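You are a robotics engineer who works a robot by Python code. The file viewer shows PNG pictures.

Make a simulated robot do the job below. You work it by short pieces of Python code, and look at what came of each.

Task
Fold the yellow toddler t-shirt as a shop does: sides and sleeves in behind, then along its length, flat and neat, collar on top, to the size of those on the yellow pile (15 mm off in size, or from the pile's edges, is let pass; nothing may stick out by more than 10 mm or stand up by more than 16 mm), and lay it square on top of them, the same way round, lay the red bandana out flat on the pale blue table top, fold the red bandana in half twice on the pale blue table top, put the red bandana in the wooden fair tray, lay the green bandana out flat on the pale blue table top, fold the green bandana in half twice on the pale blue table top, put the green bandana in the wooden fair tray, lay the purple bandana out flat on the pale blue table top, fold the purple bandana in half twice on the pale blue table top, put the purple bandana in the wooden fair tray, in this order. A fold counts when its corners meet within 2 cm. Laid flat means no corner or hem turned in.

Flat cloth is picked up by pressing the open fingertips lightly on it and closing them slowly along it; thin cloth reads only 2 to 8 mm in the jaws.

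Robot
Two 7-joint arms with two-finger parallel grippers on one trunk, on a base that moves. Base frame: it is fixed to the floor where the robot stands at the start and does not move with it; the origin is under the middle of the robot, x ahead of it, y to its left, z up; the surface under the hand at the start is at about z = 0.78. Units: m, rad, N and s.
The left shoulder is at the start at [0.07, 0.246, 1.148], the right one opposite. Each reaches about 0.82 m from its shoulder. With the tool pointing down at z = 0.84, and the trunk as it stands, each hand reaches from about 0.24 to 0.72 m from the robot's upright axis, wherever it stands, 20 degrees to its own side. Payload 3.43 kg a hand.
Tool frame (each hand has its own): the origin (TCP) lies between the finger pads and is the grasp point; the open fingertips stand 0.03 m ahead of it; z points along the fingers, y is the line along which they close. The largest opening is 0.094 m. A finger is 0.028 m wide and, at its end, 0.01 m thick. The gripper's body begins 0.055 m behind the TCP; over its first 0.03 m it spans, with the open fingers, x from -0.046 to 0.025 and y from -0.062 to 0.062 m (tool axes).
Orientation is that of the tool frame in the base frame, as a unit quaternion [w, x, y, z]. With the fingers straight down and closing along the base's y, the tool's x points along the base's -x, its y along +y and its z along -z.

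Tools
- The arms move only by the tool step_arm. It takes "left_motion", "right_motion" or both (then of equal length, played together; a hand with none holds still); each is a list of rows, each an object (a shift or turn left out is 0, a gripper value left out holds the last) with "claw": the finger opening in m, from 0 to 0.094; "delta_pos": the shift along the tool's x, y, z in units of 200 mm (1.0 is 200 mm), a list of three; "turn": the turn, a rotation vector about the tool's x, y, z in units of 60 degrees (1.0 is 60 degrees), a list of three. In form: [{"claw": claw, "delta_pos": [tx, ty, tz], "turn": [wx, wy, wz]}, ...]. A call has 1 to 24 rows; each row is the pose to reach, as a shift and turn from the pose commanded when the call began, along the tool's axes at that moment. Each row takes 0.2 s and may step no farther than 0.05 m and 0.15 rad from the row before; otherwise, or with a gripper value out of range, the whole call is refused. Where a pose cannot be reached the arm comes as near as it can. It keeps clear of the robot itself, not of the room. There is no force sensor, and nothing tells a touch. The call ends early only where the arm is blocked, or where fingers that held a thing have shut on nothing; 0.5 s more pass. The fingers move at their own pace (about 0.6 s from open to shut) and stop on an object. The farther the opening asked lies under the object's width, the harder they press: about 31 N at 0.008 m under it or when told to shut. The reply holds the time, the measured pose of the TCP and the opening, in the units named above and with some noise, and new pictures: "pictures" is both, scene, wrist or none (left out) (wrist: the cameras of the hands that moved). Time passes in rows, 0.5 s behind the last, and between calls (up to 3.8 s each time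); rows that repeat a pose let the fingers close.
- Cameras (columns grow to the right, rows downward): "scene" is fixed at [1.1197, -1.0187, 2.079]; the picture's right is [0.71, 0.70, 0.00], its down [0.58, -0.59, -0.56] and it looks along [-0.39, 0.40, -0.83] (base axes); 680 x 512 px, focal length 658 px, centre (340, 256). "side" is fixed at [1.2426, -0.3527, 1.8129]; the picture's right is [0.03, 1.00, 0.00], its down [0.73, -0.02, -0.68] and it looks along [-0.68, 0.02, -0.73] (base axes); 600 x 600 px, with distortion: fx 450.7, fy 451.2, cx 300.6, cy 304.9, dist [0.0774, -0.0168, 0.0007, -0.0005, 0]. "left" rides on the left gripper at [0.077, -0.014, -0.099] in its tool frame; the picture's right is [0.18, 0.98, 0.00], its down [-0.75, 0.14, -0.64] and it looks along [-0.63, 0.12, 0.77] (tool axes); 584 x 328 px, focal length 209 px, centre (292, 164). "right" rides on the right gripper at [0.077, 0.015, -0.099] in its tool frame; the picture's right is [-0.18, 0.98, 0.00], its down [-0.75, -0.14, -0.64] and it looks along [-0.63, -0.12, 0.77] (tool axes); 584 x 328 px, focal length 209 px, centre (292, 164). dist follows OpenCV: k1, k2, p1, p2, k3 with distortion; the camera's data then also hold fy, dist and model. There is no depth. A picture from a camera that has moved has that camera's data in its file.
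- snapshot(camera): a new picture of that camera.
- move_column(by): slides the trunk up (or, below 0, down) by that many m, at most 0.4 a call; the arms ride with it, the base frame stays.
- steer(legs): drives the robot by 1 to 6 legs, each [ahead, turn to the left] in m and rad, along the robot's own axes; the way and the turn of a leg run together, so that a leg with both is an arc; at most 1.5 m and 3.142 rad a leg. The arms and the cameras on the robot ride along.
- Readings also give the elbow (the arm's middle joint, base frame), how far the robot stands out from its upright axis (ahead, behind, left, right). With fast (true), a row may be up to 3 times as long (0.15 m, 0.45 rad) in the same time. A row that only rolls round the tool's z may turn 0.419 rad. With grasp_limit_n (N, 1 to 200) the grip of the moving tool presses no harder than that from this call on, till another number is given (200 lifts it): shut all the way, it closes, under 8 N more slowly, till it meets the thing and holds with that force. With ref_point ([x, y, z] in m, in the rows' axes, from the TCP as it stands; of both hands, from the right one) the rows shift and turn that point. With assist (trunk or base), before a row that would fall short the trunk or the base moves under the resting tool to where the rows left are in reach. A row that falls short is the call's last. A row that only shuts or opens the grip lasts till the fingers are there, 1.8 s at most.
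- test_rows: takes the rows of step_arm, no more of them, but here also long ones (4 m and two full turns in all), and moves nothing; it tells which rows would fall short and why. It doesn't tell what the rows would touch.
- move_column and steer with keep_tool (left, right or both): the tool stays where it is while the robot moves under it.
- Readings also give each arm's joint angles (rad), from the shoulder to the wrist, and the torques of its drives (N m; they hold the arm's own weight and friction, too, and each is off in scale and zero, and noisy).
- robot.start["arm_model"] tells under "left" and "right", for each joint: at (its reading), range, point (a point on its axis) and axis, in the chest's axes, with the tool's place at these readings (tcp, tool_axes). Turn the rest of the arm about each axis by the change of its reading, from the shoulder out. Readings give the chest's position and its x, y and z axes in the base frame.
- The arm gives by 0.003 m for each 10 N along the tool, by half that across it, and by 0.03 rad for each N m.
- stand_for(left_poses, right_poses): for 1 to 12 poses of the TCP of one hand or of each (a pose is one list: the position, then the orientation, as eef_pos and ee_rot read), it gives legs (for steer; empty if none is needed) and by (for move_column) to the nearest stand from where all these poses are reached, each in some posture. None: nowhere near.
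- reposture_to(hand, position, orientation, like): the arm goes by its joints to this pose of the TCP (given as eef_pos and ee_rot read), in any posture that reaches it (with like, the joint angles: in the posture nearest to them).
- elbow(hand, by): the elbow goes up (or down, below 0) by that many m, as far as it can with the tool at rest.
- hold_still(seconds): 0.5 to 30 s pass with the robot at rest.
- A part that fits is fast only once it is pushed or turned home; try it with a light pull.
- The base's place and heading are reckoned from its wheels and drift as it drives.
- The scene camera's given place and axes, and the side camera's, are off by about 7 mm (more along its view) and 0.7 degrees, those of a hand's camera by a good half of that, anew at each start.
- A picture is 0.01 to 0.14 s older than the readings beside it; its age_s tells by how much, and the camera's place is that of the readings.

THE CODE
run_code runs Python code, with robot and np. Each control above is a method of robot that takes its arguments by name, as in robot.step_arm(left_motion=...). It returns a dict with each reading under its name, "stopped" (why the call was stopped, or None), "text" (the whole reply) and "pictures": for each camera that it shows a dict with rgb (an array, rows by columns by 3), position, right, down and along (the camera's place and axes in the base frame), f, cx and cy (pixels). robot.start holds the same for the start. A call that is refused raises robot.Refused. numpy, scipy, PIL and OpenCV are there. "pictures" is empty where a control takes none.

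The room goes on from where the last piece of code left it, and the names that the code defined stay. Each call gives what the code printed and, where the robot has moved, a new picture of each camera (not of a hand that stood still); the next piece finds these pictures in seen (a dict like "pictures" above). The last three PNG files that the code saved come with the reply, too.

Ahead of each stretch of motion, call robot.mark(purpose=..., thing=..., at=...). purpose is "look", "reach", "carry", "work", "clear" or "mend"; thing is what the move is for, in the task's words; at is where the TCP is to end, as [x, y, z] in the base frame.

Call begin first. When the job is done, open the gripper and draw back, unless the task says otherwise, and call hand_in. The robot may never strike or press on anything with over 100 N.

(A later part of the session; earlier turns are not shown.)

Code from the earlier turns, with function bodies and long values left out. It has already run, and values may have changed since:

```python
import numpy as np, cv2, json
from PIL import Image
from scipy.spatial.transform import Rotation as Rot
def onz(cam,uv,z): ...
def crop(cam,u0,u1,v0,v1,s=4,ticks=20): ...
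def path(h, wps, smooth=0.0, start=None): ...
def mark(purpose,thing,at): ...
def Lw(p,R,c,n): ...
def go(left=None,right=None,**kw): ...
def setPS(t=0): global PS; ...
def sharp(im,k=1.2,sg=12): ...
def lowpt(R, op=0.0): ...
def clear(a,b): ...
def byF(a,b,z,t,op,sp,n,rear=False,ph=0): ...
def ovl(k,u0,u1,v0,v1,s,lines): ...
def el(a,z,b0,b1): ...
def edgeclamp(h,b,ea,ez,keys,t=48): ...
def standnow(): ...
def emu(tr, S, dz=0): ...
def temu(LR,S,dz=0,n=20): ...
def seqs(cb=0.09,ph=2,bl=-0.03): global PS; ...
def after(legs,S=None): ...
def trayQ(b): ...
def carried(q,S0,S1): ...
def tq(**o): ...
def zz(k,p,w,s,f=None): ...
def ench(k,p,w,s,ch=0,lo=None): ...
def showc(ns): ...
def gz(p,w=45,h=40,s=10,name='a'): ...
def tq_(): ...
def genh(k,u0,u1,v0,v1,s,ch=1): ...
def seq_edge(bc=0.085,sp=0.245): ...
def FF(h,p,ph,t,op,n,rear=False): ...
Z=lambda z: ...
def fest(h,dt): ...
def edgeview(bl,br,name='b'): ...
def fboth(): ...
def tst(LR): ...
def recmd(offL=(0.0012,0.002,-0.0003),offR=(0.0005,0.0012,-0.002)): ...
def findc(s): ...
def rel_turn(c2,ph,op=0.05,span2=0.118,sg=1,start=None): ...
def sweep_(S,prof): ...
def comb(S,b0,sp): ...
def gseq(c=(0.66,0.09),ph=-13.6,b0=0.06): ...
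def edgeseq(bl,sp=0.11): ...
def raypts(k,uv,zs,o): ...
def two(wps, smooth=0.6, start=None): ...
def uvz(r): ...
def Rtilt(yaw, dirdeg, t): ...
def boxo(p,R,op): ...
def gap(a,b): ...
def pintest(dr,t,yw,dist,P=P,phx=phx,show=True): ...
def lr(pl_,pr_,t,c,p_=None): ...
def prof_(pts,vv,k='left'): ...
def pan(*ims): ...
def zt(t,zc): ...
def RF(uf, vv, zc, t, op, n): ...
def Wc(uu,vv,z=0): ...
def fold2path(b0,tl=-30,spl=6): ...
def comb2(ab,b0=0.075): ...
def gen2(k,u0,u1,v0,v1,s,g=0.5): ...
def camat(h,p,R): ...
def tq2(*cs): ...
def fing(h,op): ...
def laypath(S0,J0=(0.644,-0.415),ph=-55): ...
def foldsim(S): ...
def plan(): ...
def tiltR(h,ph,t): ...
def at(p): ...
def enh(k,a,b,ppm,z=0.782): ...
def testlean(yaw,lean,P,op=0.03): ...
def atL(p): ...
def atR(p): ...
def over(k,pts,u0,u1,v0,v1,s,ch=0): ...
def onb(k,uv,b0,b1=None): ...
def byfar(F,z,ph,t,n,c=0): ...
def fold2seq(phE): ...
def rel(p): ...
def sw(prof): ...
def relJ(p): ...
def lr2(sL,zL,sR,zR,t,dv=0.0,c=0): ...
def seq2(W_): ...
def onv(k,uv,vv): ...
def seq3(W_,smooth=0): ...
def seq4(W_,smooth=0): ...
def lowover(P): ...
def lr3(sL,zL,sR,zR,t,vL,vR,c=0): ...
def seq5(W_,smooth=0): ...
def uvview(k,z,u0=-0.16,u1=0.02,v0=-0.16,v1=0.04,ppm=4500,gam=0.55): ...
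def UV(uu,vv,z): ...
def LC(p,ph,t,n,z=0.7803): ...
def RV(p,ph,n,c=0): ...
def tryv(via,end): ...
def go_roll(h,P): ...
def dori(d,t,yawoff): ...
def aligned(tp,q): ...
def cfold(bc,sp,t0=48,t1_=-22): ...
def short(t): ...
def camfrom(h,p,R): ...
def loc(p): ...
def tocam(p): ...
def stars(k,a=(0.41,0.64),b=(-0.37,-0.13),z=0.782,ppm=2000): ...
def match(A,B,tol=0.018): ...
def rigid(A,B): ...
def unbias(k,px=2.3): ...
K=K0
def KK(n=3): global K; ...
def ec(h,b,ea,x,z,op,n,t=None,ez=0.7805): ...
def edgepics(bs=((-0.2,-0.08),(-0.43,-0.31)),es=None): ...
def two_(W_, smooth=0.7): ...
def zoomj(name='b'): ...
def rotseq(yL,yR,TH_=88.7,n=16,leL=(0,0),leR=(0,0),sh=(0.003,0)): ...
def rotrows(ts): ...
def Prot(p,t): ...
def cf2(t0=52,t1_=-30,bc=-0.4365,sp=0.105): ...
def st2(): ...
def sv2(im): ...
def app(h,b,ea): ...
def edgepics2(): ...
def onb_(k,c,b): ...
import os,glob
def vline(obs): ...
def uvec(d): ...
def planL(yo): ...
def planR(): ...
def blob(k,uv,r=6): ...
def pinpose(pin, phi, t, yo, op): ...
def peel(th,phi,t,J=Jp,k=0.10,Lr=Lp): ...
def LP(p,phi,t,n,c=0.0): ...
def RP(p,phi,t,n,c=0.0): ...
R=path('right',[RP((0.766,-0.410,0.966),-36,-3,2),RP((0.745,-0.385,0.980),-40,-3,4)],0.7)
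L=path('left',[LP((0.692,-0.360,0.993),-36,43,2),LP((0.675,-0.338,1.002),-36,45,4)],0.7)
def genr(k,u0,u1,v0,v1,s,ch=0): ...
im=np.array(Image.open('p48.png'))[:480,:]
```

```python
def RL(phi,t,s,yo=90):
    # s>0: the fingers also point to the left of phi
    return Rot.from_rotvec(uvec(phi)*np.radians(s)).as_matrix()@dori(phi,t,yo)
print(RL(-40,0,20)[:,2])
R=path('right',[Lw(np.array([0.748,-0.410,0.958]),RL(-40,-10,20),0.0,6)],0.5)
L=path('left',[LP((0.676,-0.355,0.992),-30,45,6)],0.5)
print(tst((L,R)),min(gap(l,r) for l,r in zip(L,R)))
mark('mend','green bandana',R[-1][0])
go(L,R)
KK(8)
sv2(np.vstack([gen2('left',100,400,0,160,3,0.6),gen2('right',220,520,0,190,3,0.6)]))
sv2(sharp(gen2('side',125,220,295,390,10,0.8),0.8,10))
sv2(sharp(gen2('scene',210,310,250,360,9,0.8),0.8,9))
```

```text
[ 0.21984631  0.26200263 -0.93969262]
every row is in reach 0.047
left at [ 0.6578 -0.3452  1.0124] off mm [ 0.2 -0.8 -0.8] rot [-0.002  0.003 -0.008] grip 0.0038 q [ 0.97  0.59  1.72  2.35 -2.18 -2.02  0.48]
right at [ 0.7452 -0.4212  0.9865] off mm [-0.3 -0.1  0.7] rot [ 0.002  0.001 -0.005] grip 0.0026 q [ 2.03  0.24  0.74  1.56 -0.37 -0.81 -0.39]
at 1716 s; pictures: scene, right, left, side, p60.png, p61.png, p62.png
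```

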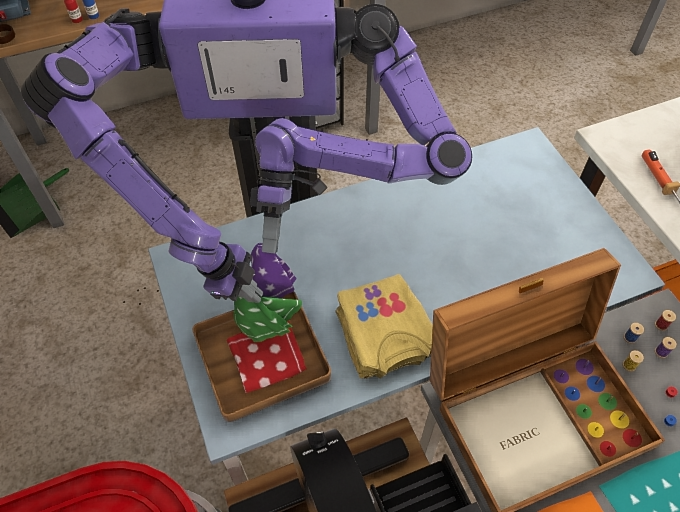

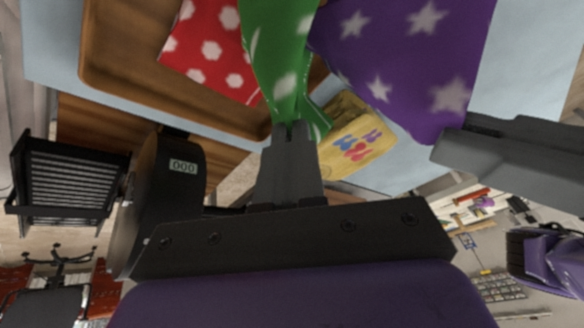

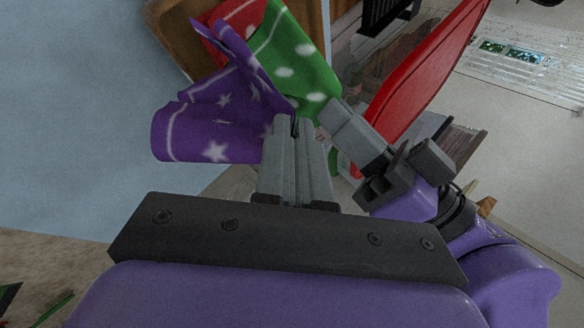

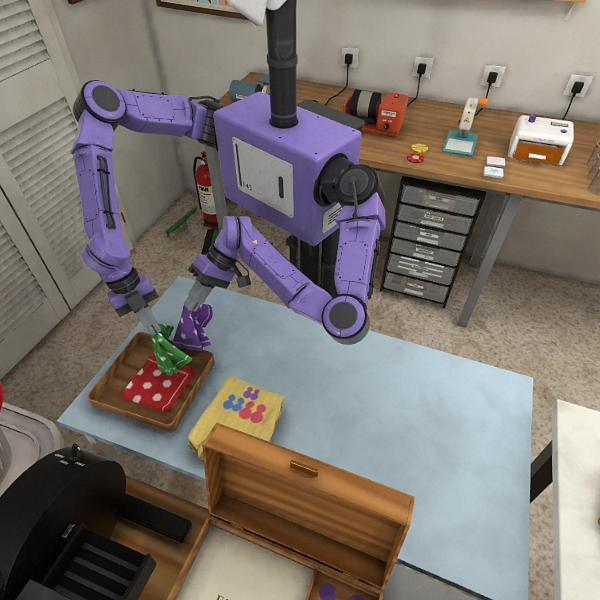

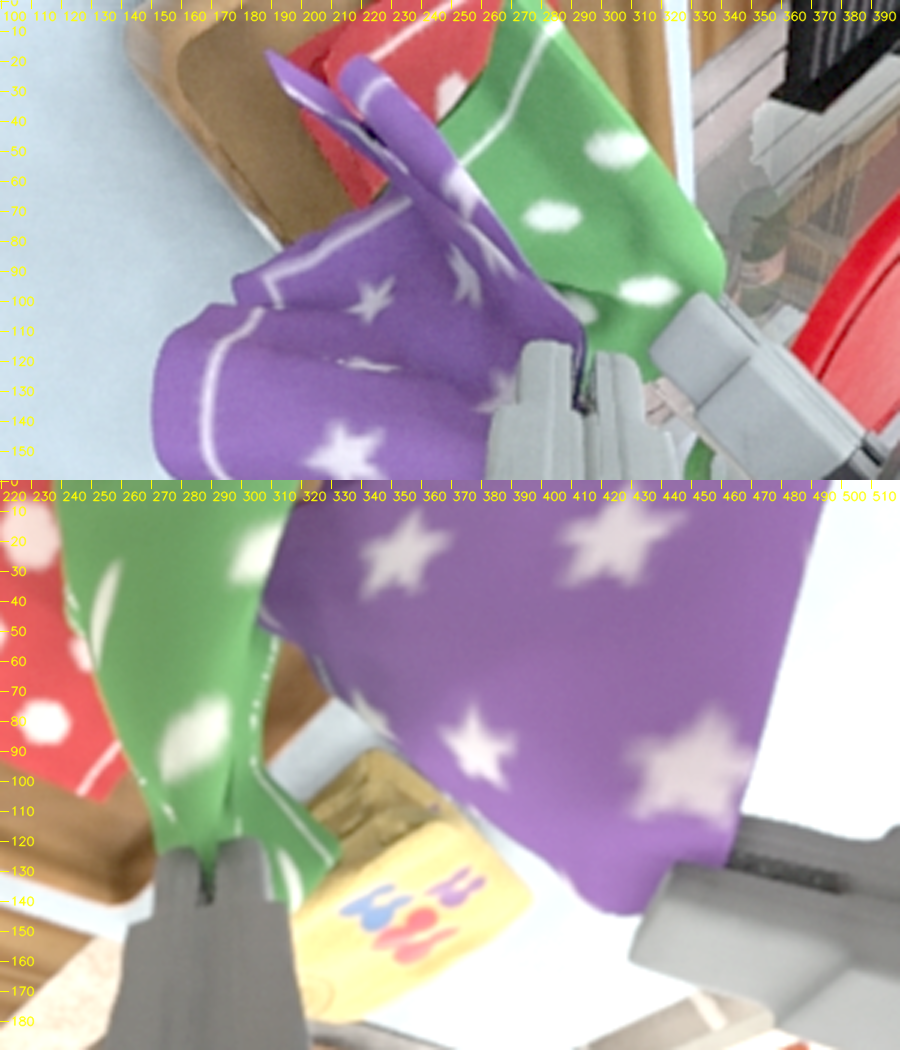

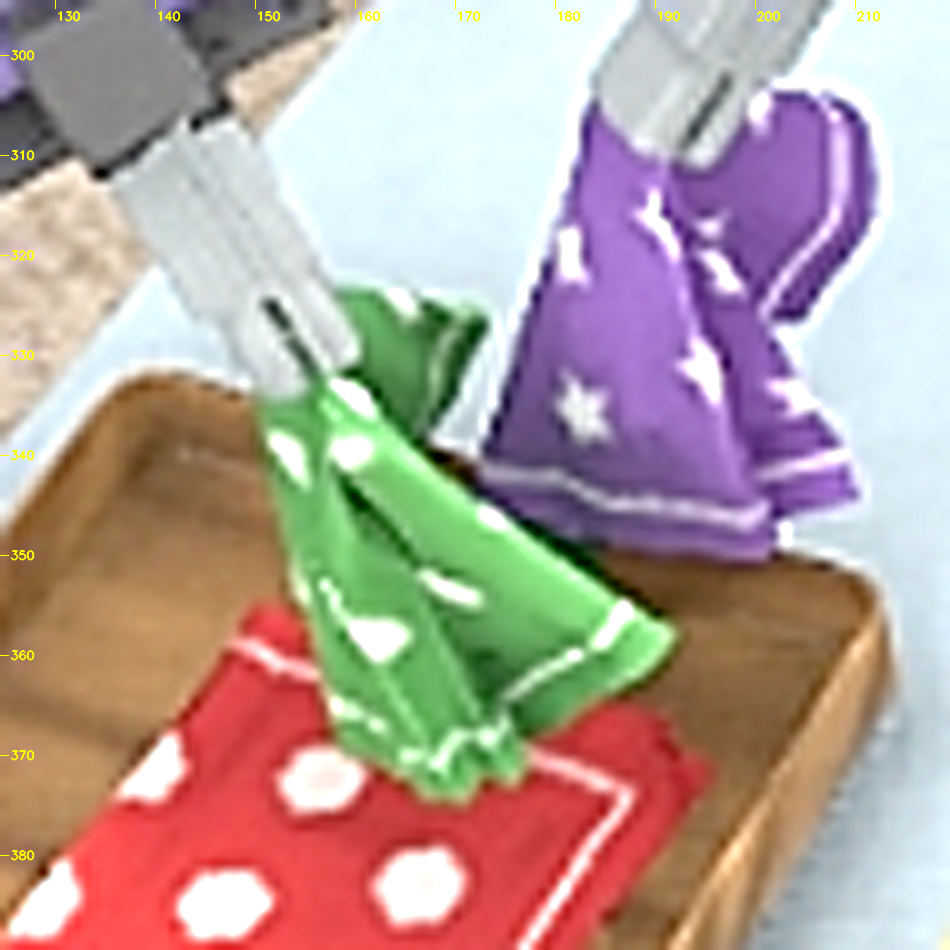

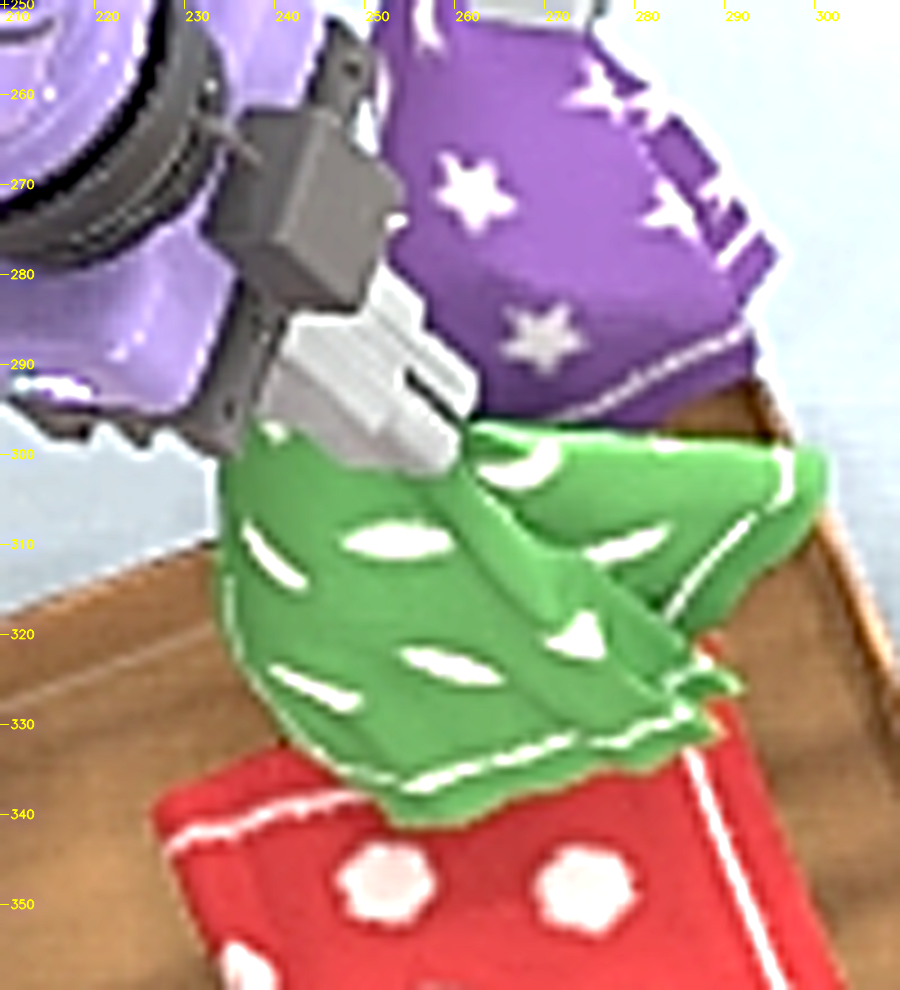

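```python
print('bottom low',tq(scene=(256,341.5),side=(159.5,370)))
print('line bend',tq(scene=(254.5,337),side=(158.3,365)))
print('jog',tq(scene=(274,332),side=(164,369)))
print('low left',tq(scene=(289.5,331),side=(171,374.5)))
print('low left2',tq(scene=(292,326),side=(176,373)))
print('top left',tq(scene=(301.5,301.5),side=(192,357.5)))
print('purple Bbot',tq(scene=(293.5,290),side=(201.5,350),left=(219,19)),'Btop',tq(scene=(296,278),side=(210.5,344),left=(188,16)))
print(onz(K['side'],(173,326),0.88),onz(K['side'],(173,326),0.9))
sv2(sharp(gen2('side',145,195,335,380,20,0.8),0.8,20))
sv2(sharp(gen2('scene',230,305,293,348,15,0.8),0.8,15))
```

```text
bottom low (array([ 0.7601, -0.431 ,  0.8032]), [1.4, 1.4])
line bend (array([ 0.7577, -0.4317,  0.8216]), [0.9, 0.9])
jog (array([ 0.7796, -0.392 ,  0.8541]), [1.2, 1.2])
low left (array([ 0.7927, -0.3619,  0.8621]), [0.3, 0.3])
low left2 (array([ 0.7838, -0.3531,  0.8618]), [0.7, 0.7])
top left (array([ 0.7534, -0.3199,  0.8994]), [2.3, 2.3])
purple Bbot (array([ 0.7097, -0.322 ,  0.8773]), [0.9, 0.8, 0.8]) Btop (array([ 0.6862, -0.3076,  0.8814]), [0.7, 0.3, 1.0])
[ 0.66774528 -0.43086618  0.88      ] [ 0.68076057 -0.41803123  0.9       ]
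at 1716 s; pictures: p63.png, p64.png
```

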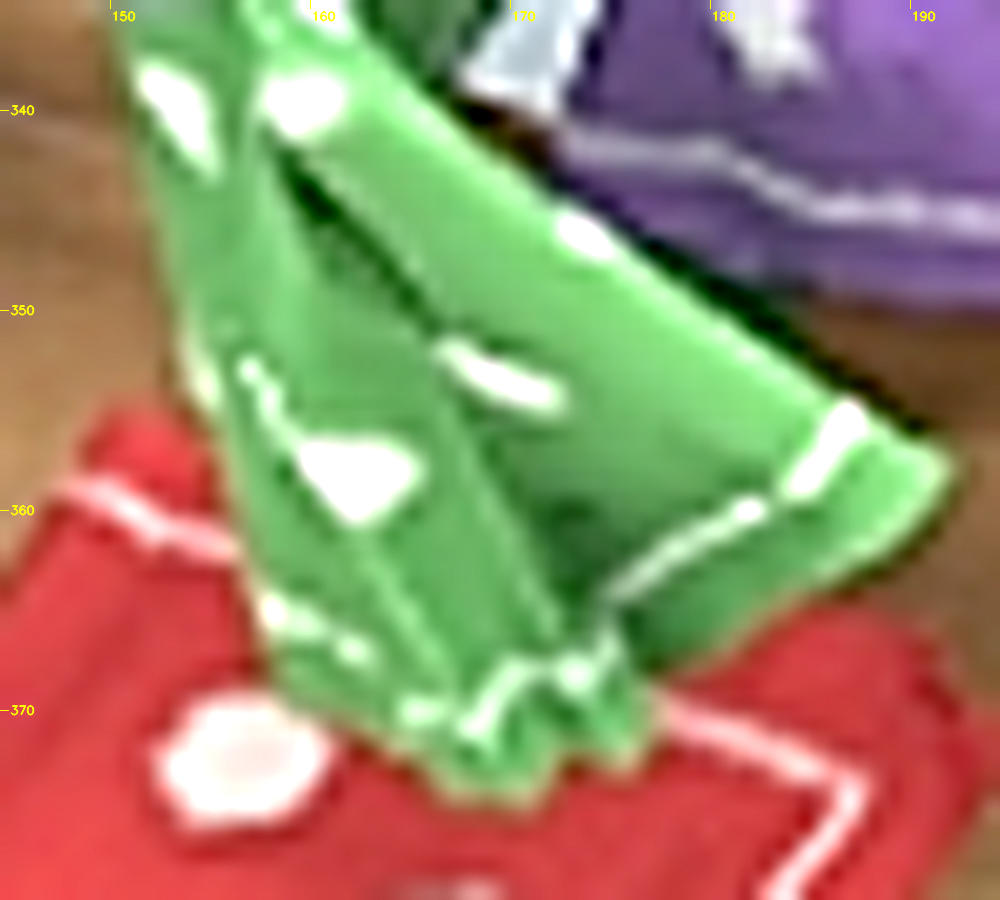

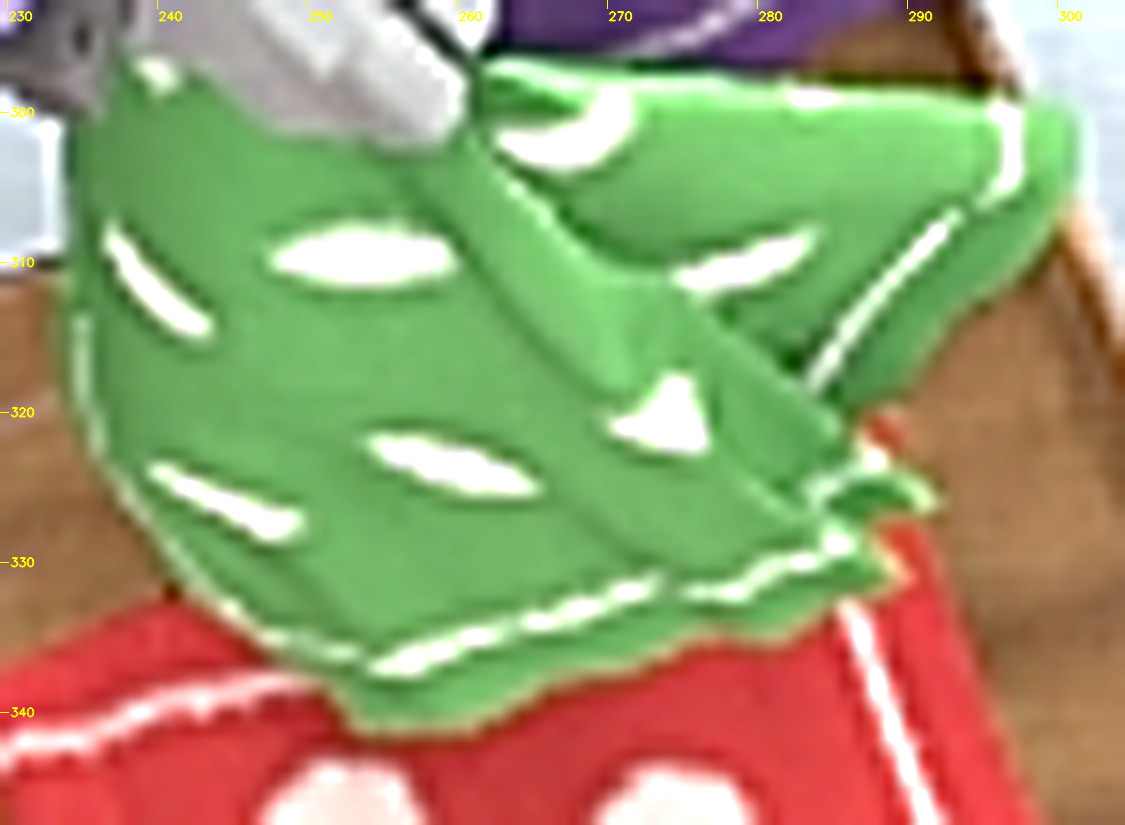

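```python
Tc=np.array([0.708,-0.395,0.786]);dG=-28
def GP(th,r,phi,t,s,lat,n): return Lw(Tc+r*(np.cos(np.radians(th))*uvec(dG)+Z(np.sin(np.radians(th))))+lat*uvec(dG+90),RL(phi,t,s),0.0,n)
R=path('right',[Lw(np.array([0.712,-0.385,0.957]),RL(-40,-14,20),0.0,3),Lw(np.array([0.700,-0.376,0.948]),RL(-40,-15,20),0.0,2),GP(86,0.150,-40,-15,20,0.012,2),GP(75,0.148,-40,-14,19,0.010,2),GP(62,0.147,-41,-11,17,0.007,3),GP(50,0.147,-42,-8,15,0.005,3)],0.6)
L=path('left',[LP((0.650,-0.340,0.992),-23,45,3),LP((0.640,-0.335,0.990),-20,45,2),LP((0.646,-0.340,0.988),-20,45,2),LP((0.660,-0.352,0.986),-20,44,2),LP((0.676,-0.366,0.984),-20,42,3),LP((0.686,-0.375,0.980),-20,40,3)],0.6)
print(tst((L,R)),min(gap(l,r) for l,r in zip(L,R)))
if tst((L,R)).startswith('every'):
    mark('mend','green bandana',R[-1][0])
    go(L,R)
    KK(8)
    sv2(np.vstack([gen2('left',100,400,0,160,3,0.6),gen2('right',220,520,0,190,3,0.6)]))
    sv2(sharp(gen2('side',120,215,300,400,10,0.8),0.8,10))
    sv2(sharp(gen2('scene',205,315,260,375,9,0.8),0.8,9))
```

```text
every row is in reach 0.045
left at [ 0.6679 -0.3693  1.0021] off mm [-0.  -0.9 -0.9] rot [-0.007  0.003 -0.005] grip 0.0038 q [ 0.93  0.42  1.78  2.18 -2.02 -2.24  0.68]
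right at [ 0.7911 -0.4439  0.9279] off mm [-0.7 -0.4  0.6] rot [ 0.    -0.001  0.   ] grip 0.0026 q [ 1.84  0.11  0.7   1.23 -0.36 -0.91 -0.39]
at 1720 s; pictures: scene, right, left, side, p65.png, p66.png, p67.png
```

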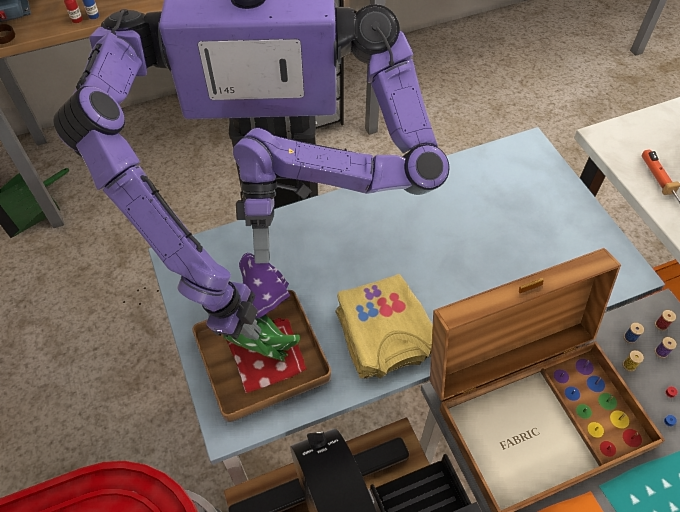

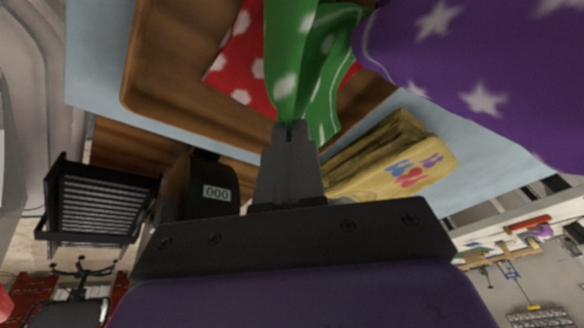

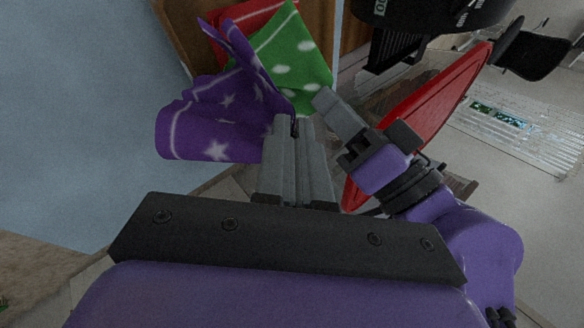

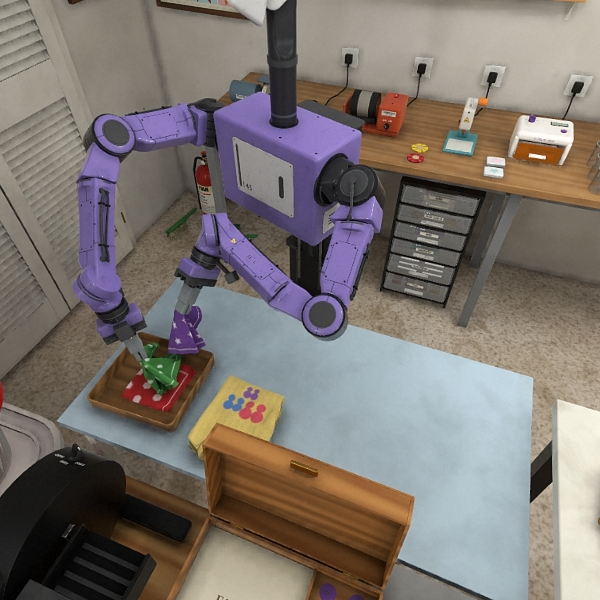

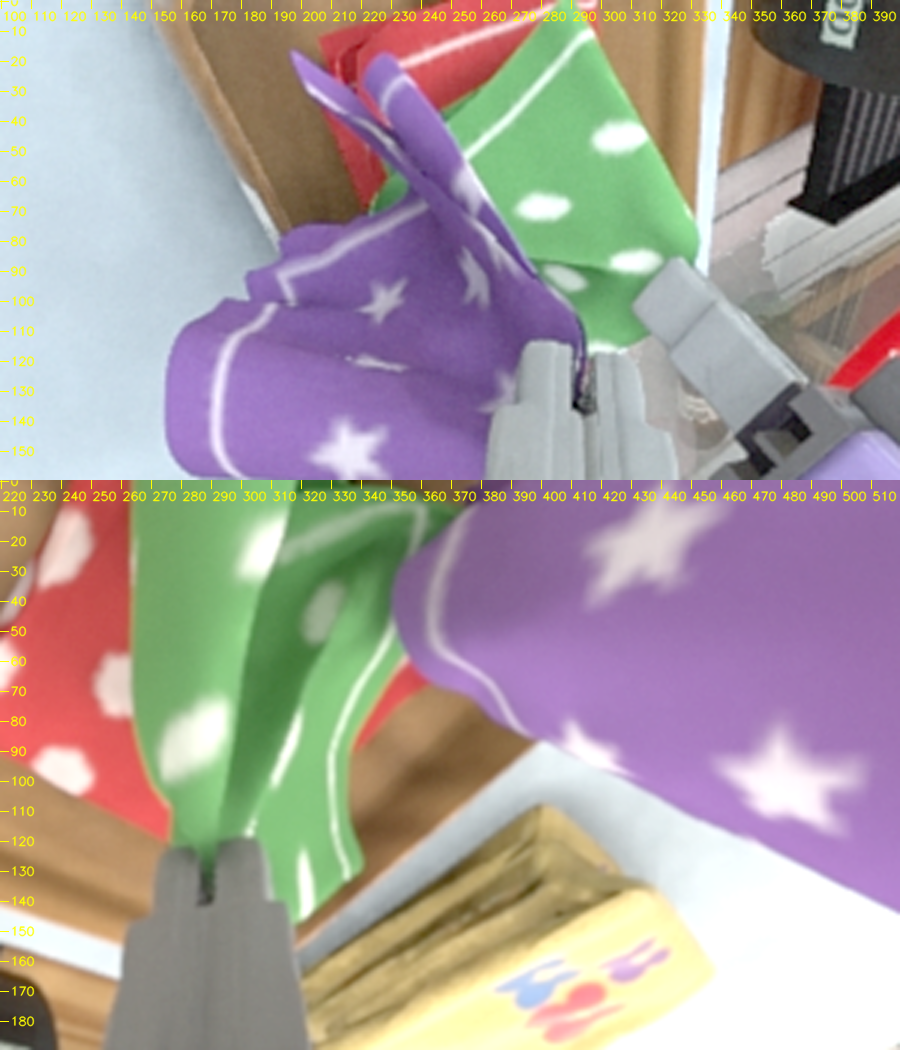

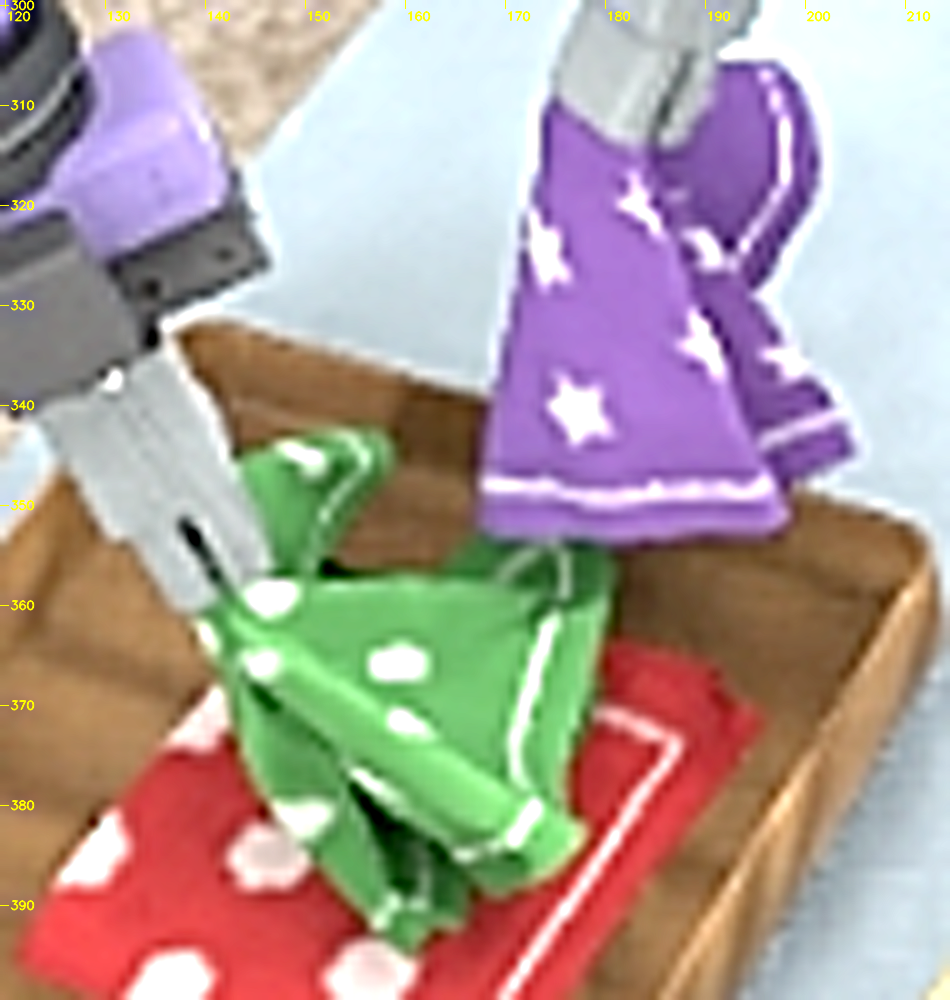

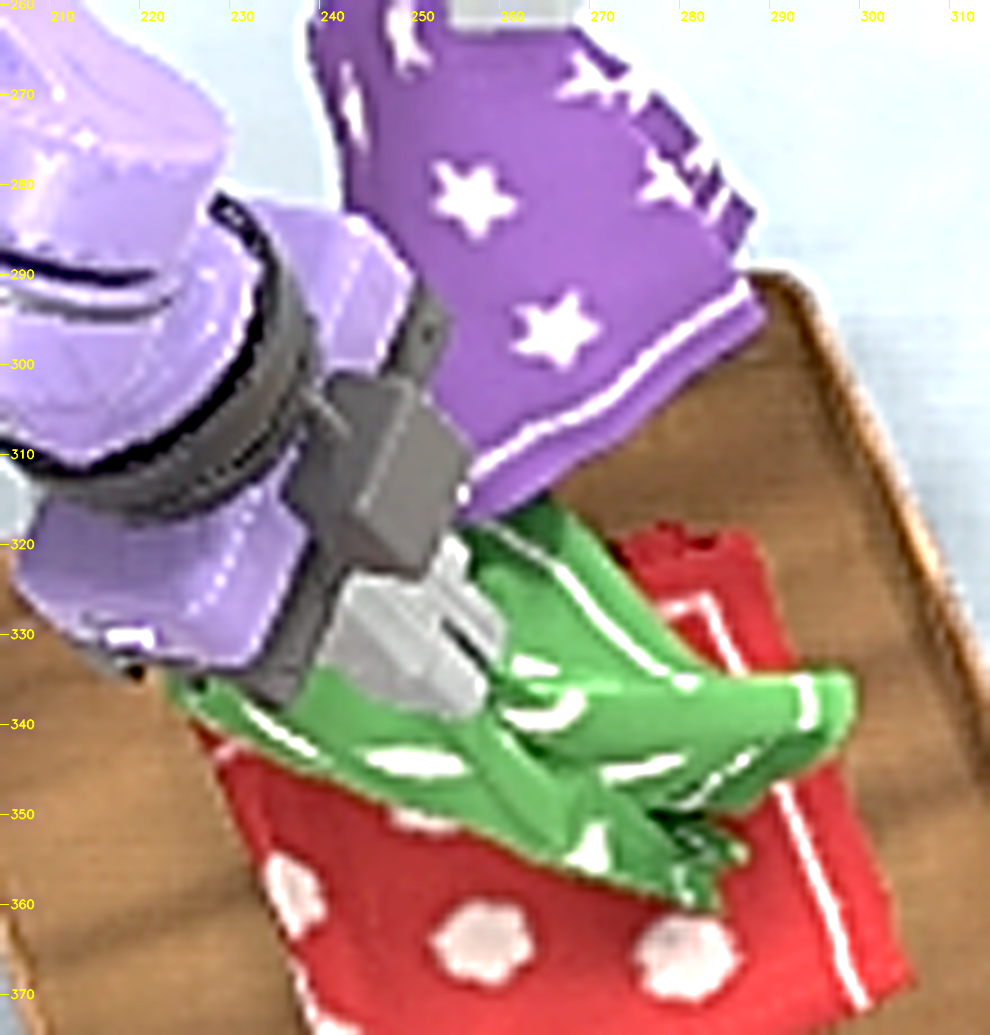

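```python
print('low left',tq(scene=(284,360.5),side=(160.5,394.5)))
print('low left2',tq(scene=(287.5,354.5),side=(166,392)))
print('top left',tq(scene=(299,336.5),side=(178,383),left=(289,0)))
print('green line corner',tq(side=(175.5,354.5),right=(359,9)))
print('right corner',[onz(K['side'],(157.5,343.5),z).round(3) for z in (0.83,0.85,0.87)])
print('purple lobe',tq(scene=(255,317.5),side=(168,352.5),right=(351,45)))
print('purple Bbot',tq(scene=(289.5,294),side=(198.5,351),left=(227,18)))
print('red corners',tq(scene=(279,317.5),side=(190.5,365.8)),tq(scene=(287.5,319.5),side=(195.8,371.3),left=(206.5,13)))
sv2(genr('left',195,255,0,72,14))
sv2(np.hstack([genr('side',170,206,352,388,18),genr('scene',264,300,304,340,18)]))
```

```text
low left (array([ 0.8218, -0.389 ,  0.7984]), [0.3, 0.3])
low left2 (array([ 0.8129, -0.3778,  0.8024]), [0.0, 0.0])
top left (array([ 0.7989, -0.3445,  0.8398]), [1.5, 1.6, 0.4])
green line corner (array([ 0.7107, -0.4121,  0.8152]), [1.0, 1.0])
right corner [array([ 0.704, -0.468,  0.83 ]), array([ 0.715, -0.455,  0.85 ]), array([ 0.727, -0.442,  0.87 ])]
purple lobe (array([ 0.7293, -0.4165,  0.8483]), [2.6, 2.0, 1.8])
purple Bbot (array([ 0.7098, -0.3326,  0.8679]), [0.8, 1.0, 0.3])
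red corners (array([ 0.7172, -0.3649,  0.7965]), [0.0, 0.0]) (array([ 0.7223, -0.3476,  0.7855]), [0.6, 0.7, 0.3])
at 1720 s; pictures: p68.png, p69.png
```

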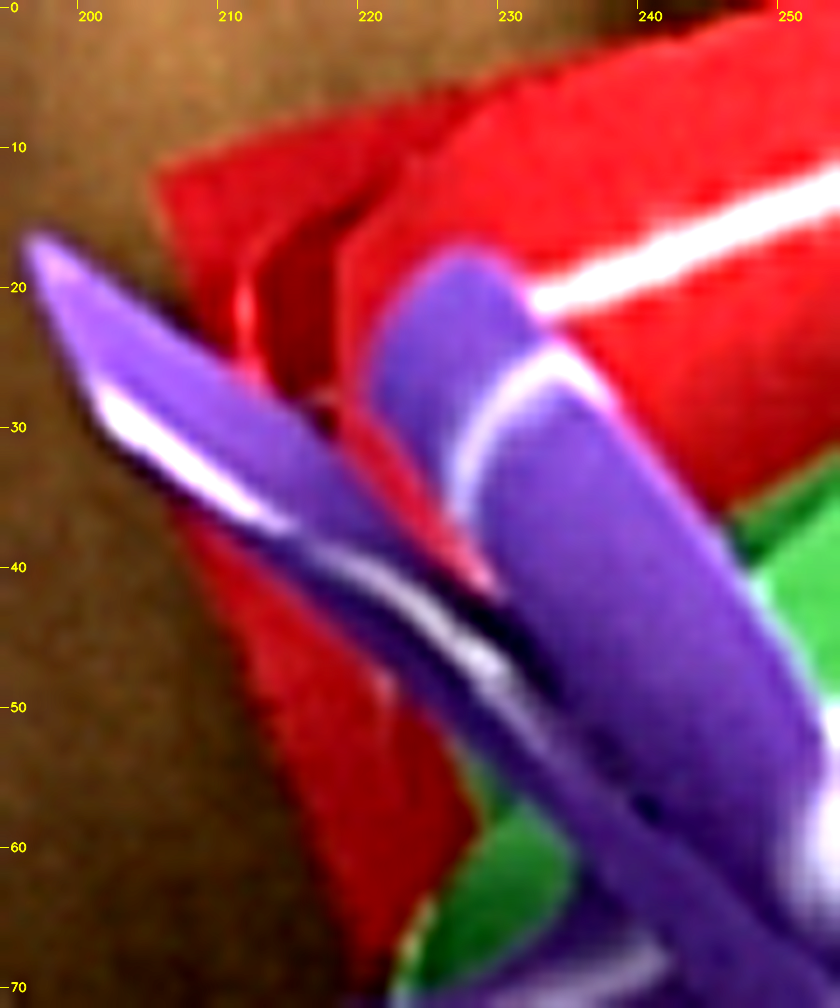

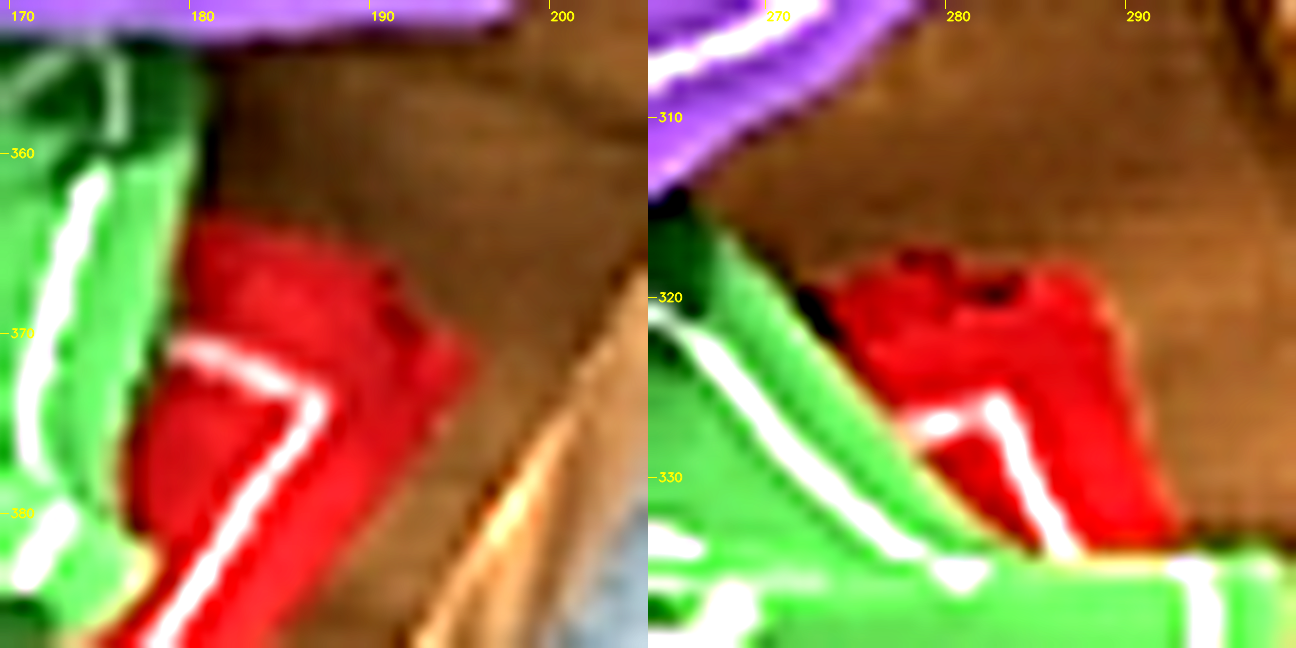

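```python
def RQ(p,phi,t,s,n,c=0.0): return Lw(np.array(p),RL(phi,t,s),c,n)
R=path('right',[RQ((0.812,-0.421,0.903),-38,-6,20,2),RQ((0.824,-0.411,0.888),-35,-3,22,3),RQ((0.831,-0.430,0.872),-35,0,17,3),RQ((0.837,-0.448,0.853),-35,2,10,3),RQ((0.841,-0.461,0.832),-35,4,3,3)],0.6)
L=path('left',[LP((0.690,-0.378,0.980),-20,39,2),LP((0.694,-0.380,0.980),-20,38,3),LP((0.697,-0.383,0.980),-20,36,3),LP((0.699,-0.386,0.980),-20,34,3),LP((0.700,-0.388,0.980),-20,32,3)],0.6)
print(tst((L,R)),min(gap(l,r) for l,r in zip(L,R)))
if tst((L,R)).startswith('every'):
    mark('mend','green bandana',R[-1][0])
    go(L,R)
    KK(8)
    sv2(np.vstack([gen2('left',100,400,0,160,3,0.6),gen2('right',220,520,0,190,3,0.6)]))
    sv2(sharp(gen2('side',110,210,310,410,10,0.8),0.8,10))
    sv2(sharp(gen2('scene',205,315,270,385,9,0.8),0.8,9))
```

```text
every row is in reach 0.058
left at [ 0.6855 -0.384   1.0044] off mm [ 0.4 -1.5 -1. ] rot [-0.003  0.001 -0.005] grip 0.0038 q [ 0.96  0.37  1.86  2.05 -1.84 -2.23  0.6 ]
right at [ 0.8381 -0.4616  0.8627] off mm [-0.3 -0.5  0.8] rot [ 0.     0.004 -0.001] grip 0.0026 q [ 1.6  -0.17  0.56  0.75 -0.44 -1.05 -0.38]
at 1724 s; pictures: scene, right, left, side, p70.png, p71.png, p72.png
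```

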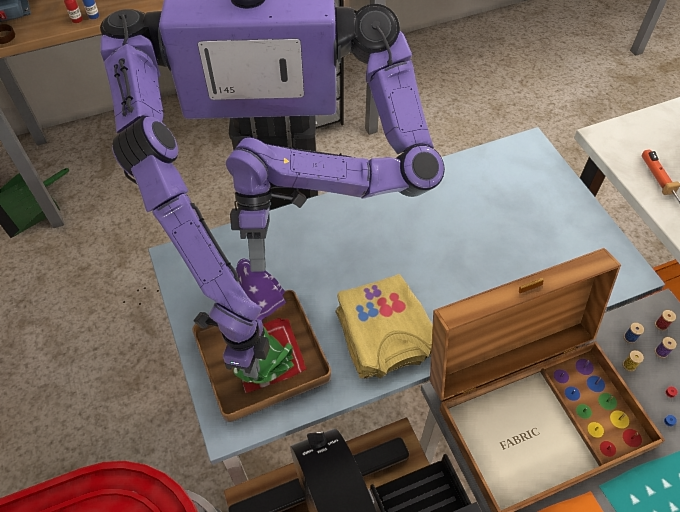

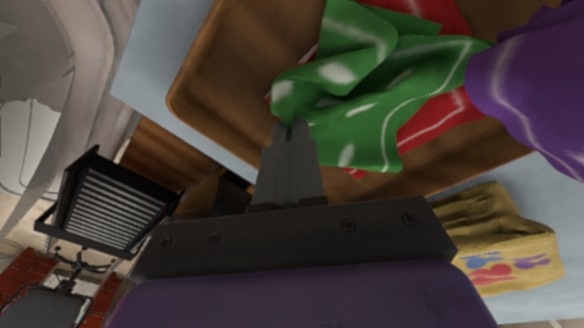

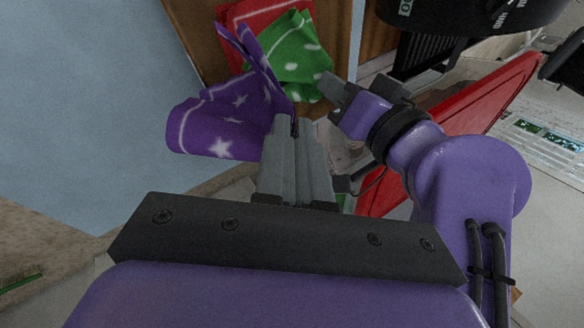

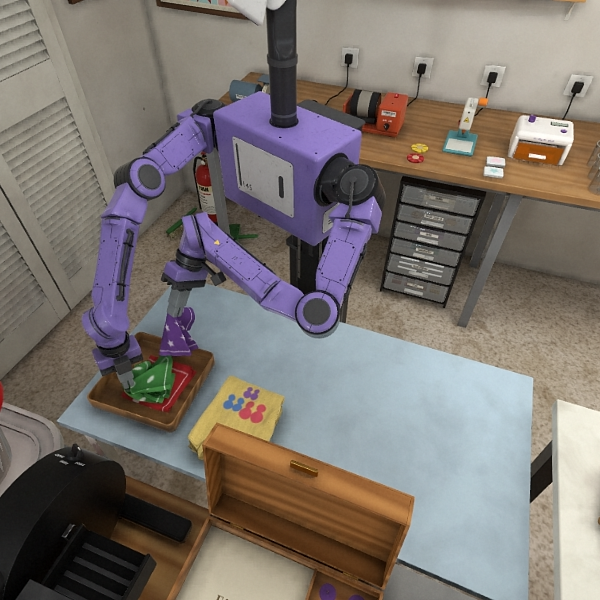

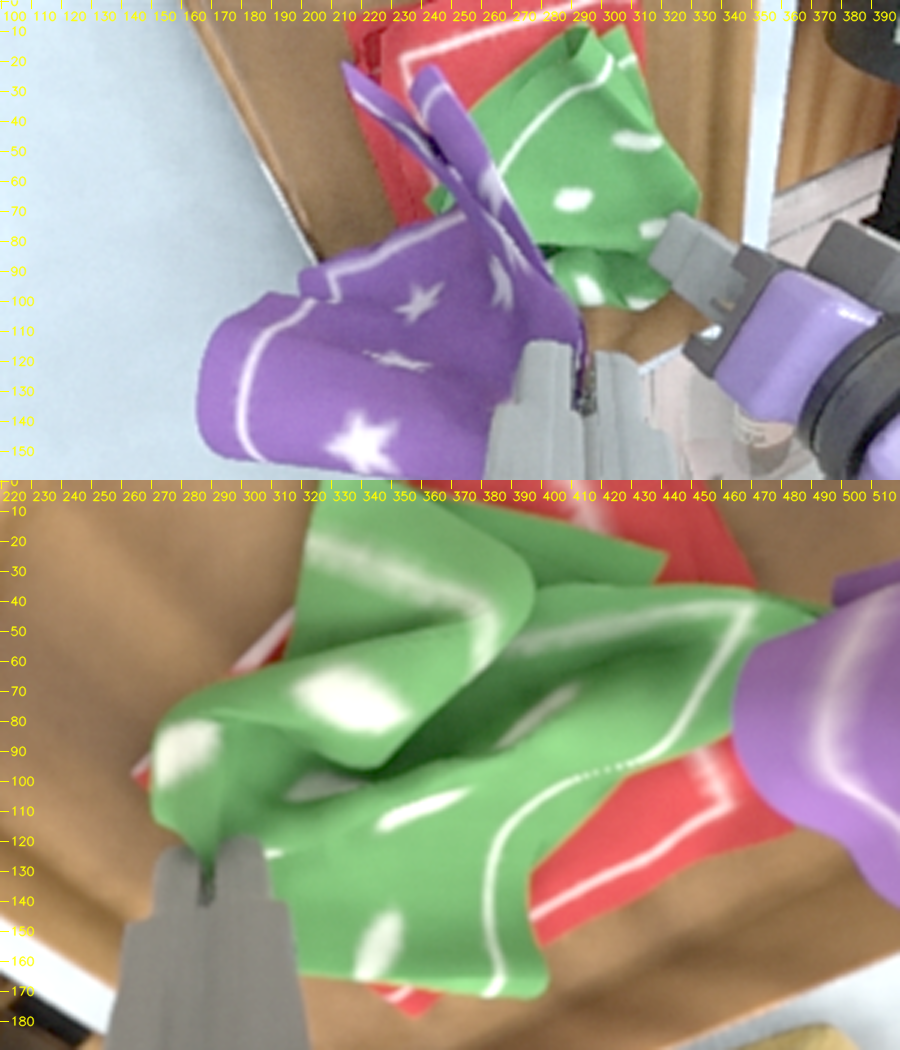

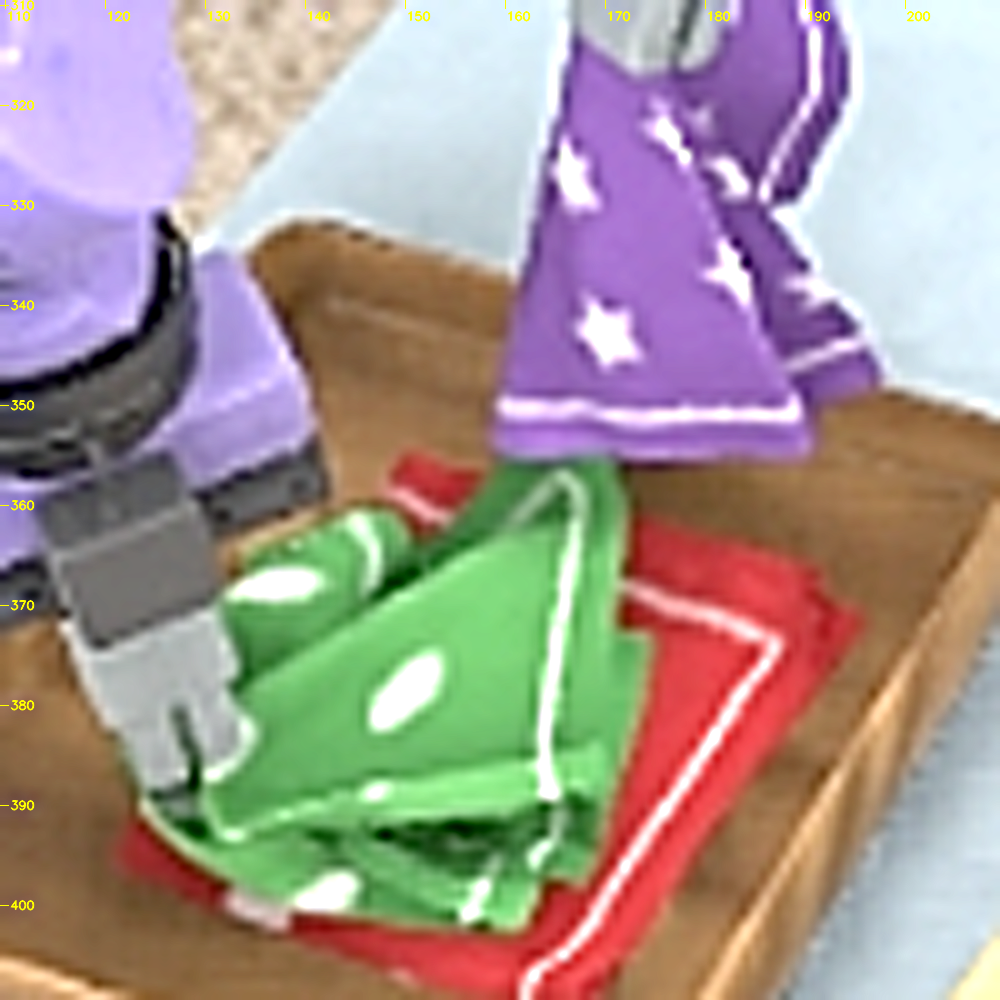

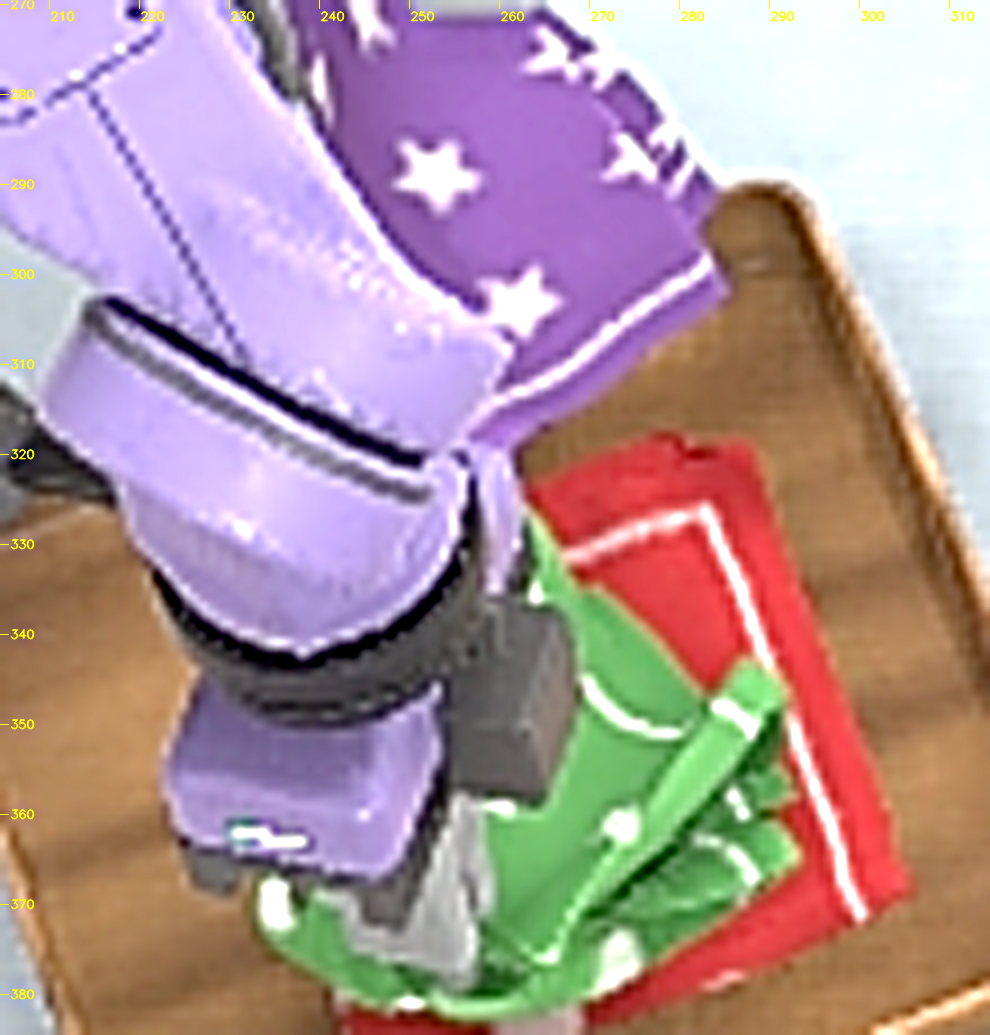

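```python
KK(10)
sv2(gen2('right',255,515,0,190,5,0.65))
sv2(gen2('left',225,345,0,110,9,0.7))
print('corner X (left)',tq(side=(174.3,372.7),scene=(270.5,334.5),left=(241,66)))
print('corner Y (right)',onz(K['right'],(442,24),0.793),onz(K['right'],(442,24),0.80))
print('line corner top',tq(side=(165.5,356.5),right=(470,42)))
print('top left',tq(side=(170,384),scene=(288,342.5),left=(292,8),right=(400,171)))
print('low left a',tq(side=(168,397.5),scene=(292,357)))
print('low left b',tq(side=(162,402),scene=(293.5,364.5),left=(308,8)))
print('right fold',tq(side=(150,362),right=(397,38)))
```

```text
corner X (left) (array([ 0.7384, -0.4053,  0.7804]), [4.8, 11.3, 14.5])
corner Y (right) [ 0.73063735 -0.43797296  0.793     ] [ 0.73239959 -0.44130276  0.8       ]
line corner top (array([ 0.7285, -0.4305,  0.8193]), [1.2, 1.2])
top left (array([ 0.8006, -0.3664,  0.8246]), [2.7, 4.4, 7.0, 3.6])
low left a (array([ 0.8189, -0.3698,  0.7926]), [1.4, 1.4])
low left b (array([ 0.8387, -0.3728,  0.7984]), [0.8, 0.9, 1.0])
right fold (array([ 0.7565, -0.4599,  0.8173]), [0.5, 0.5])
at 1724 s; pictures: p73.png, p74.png
```

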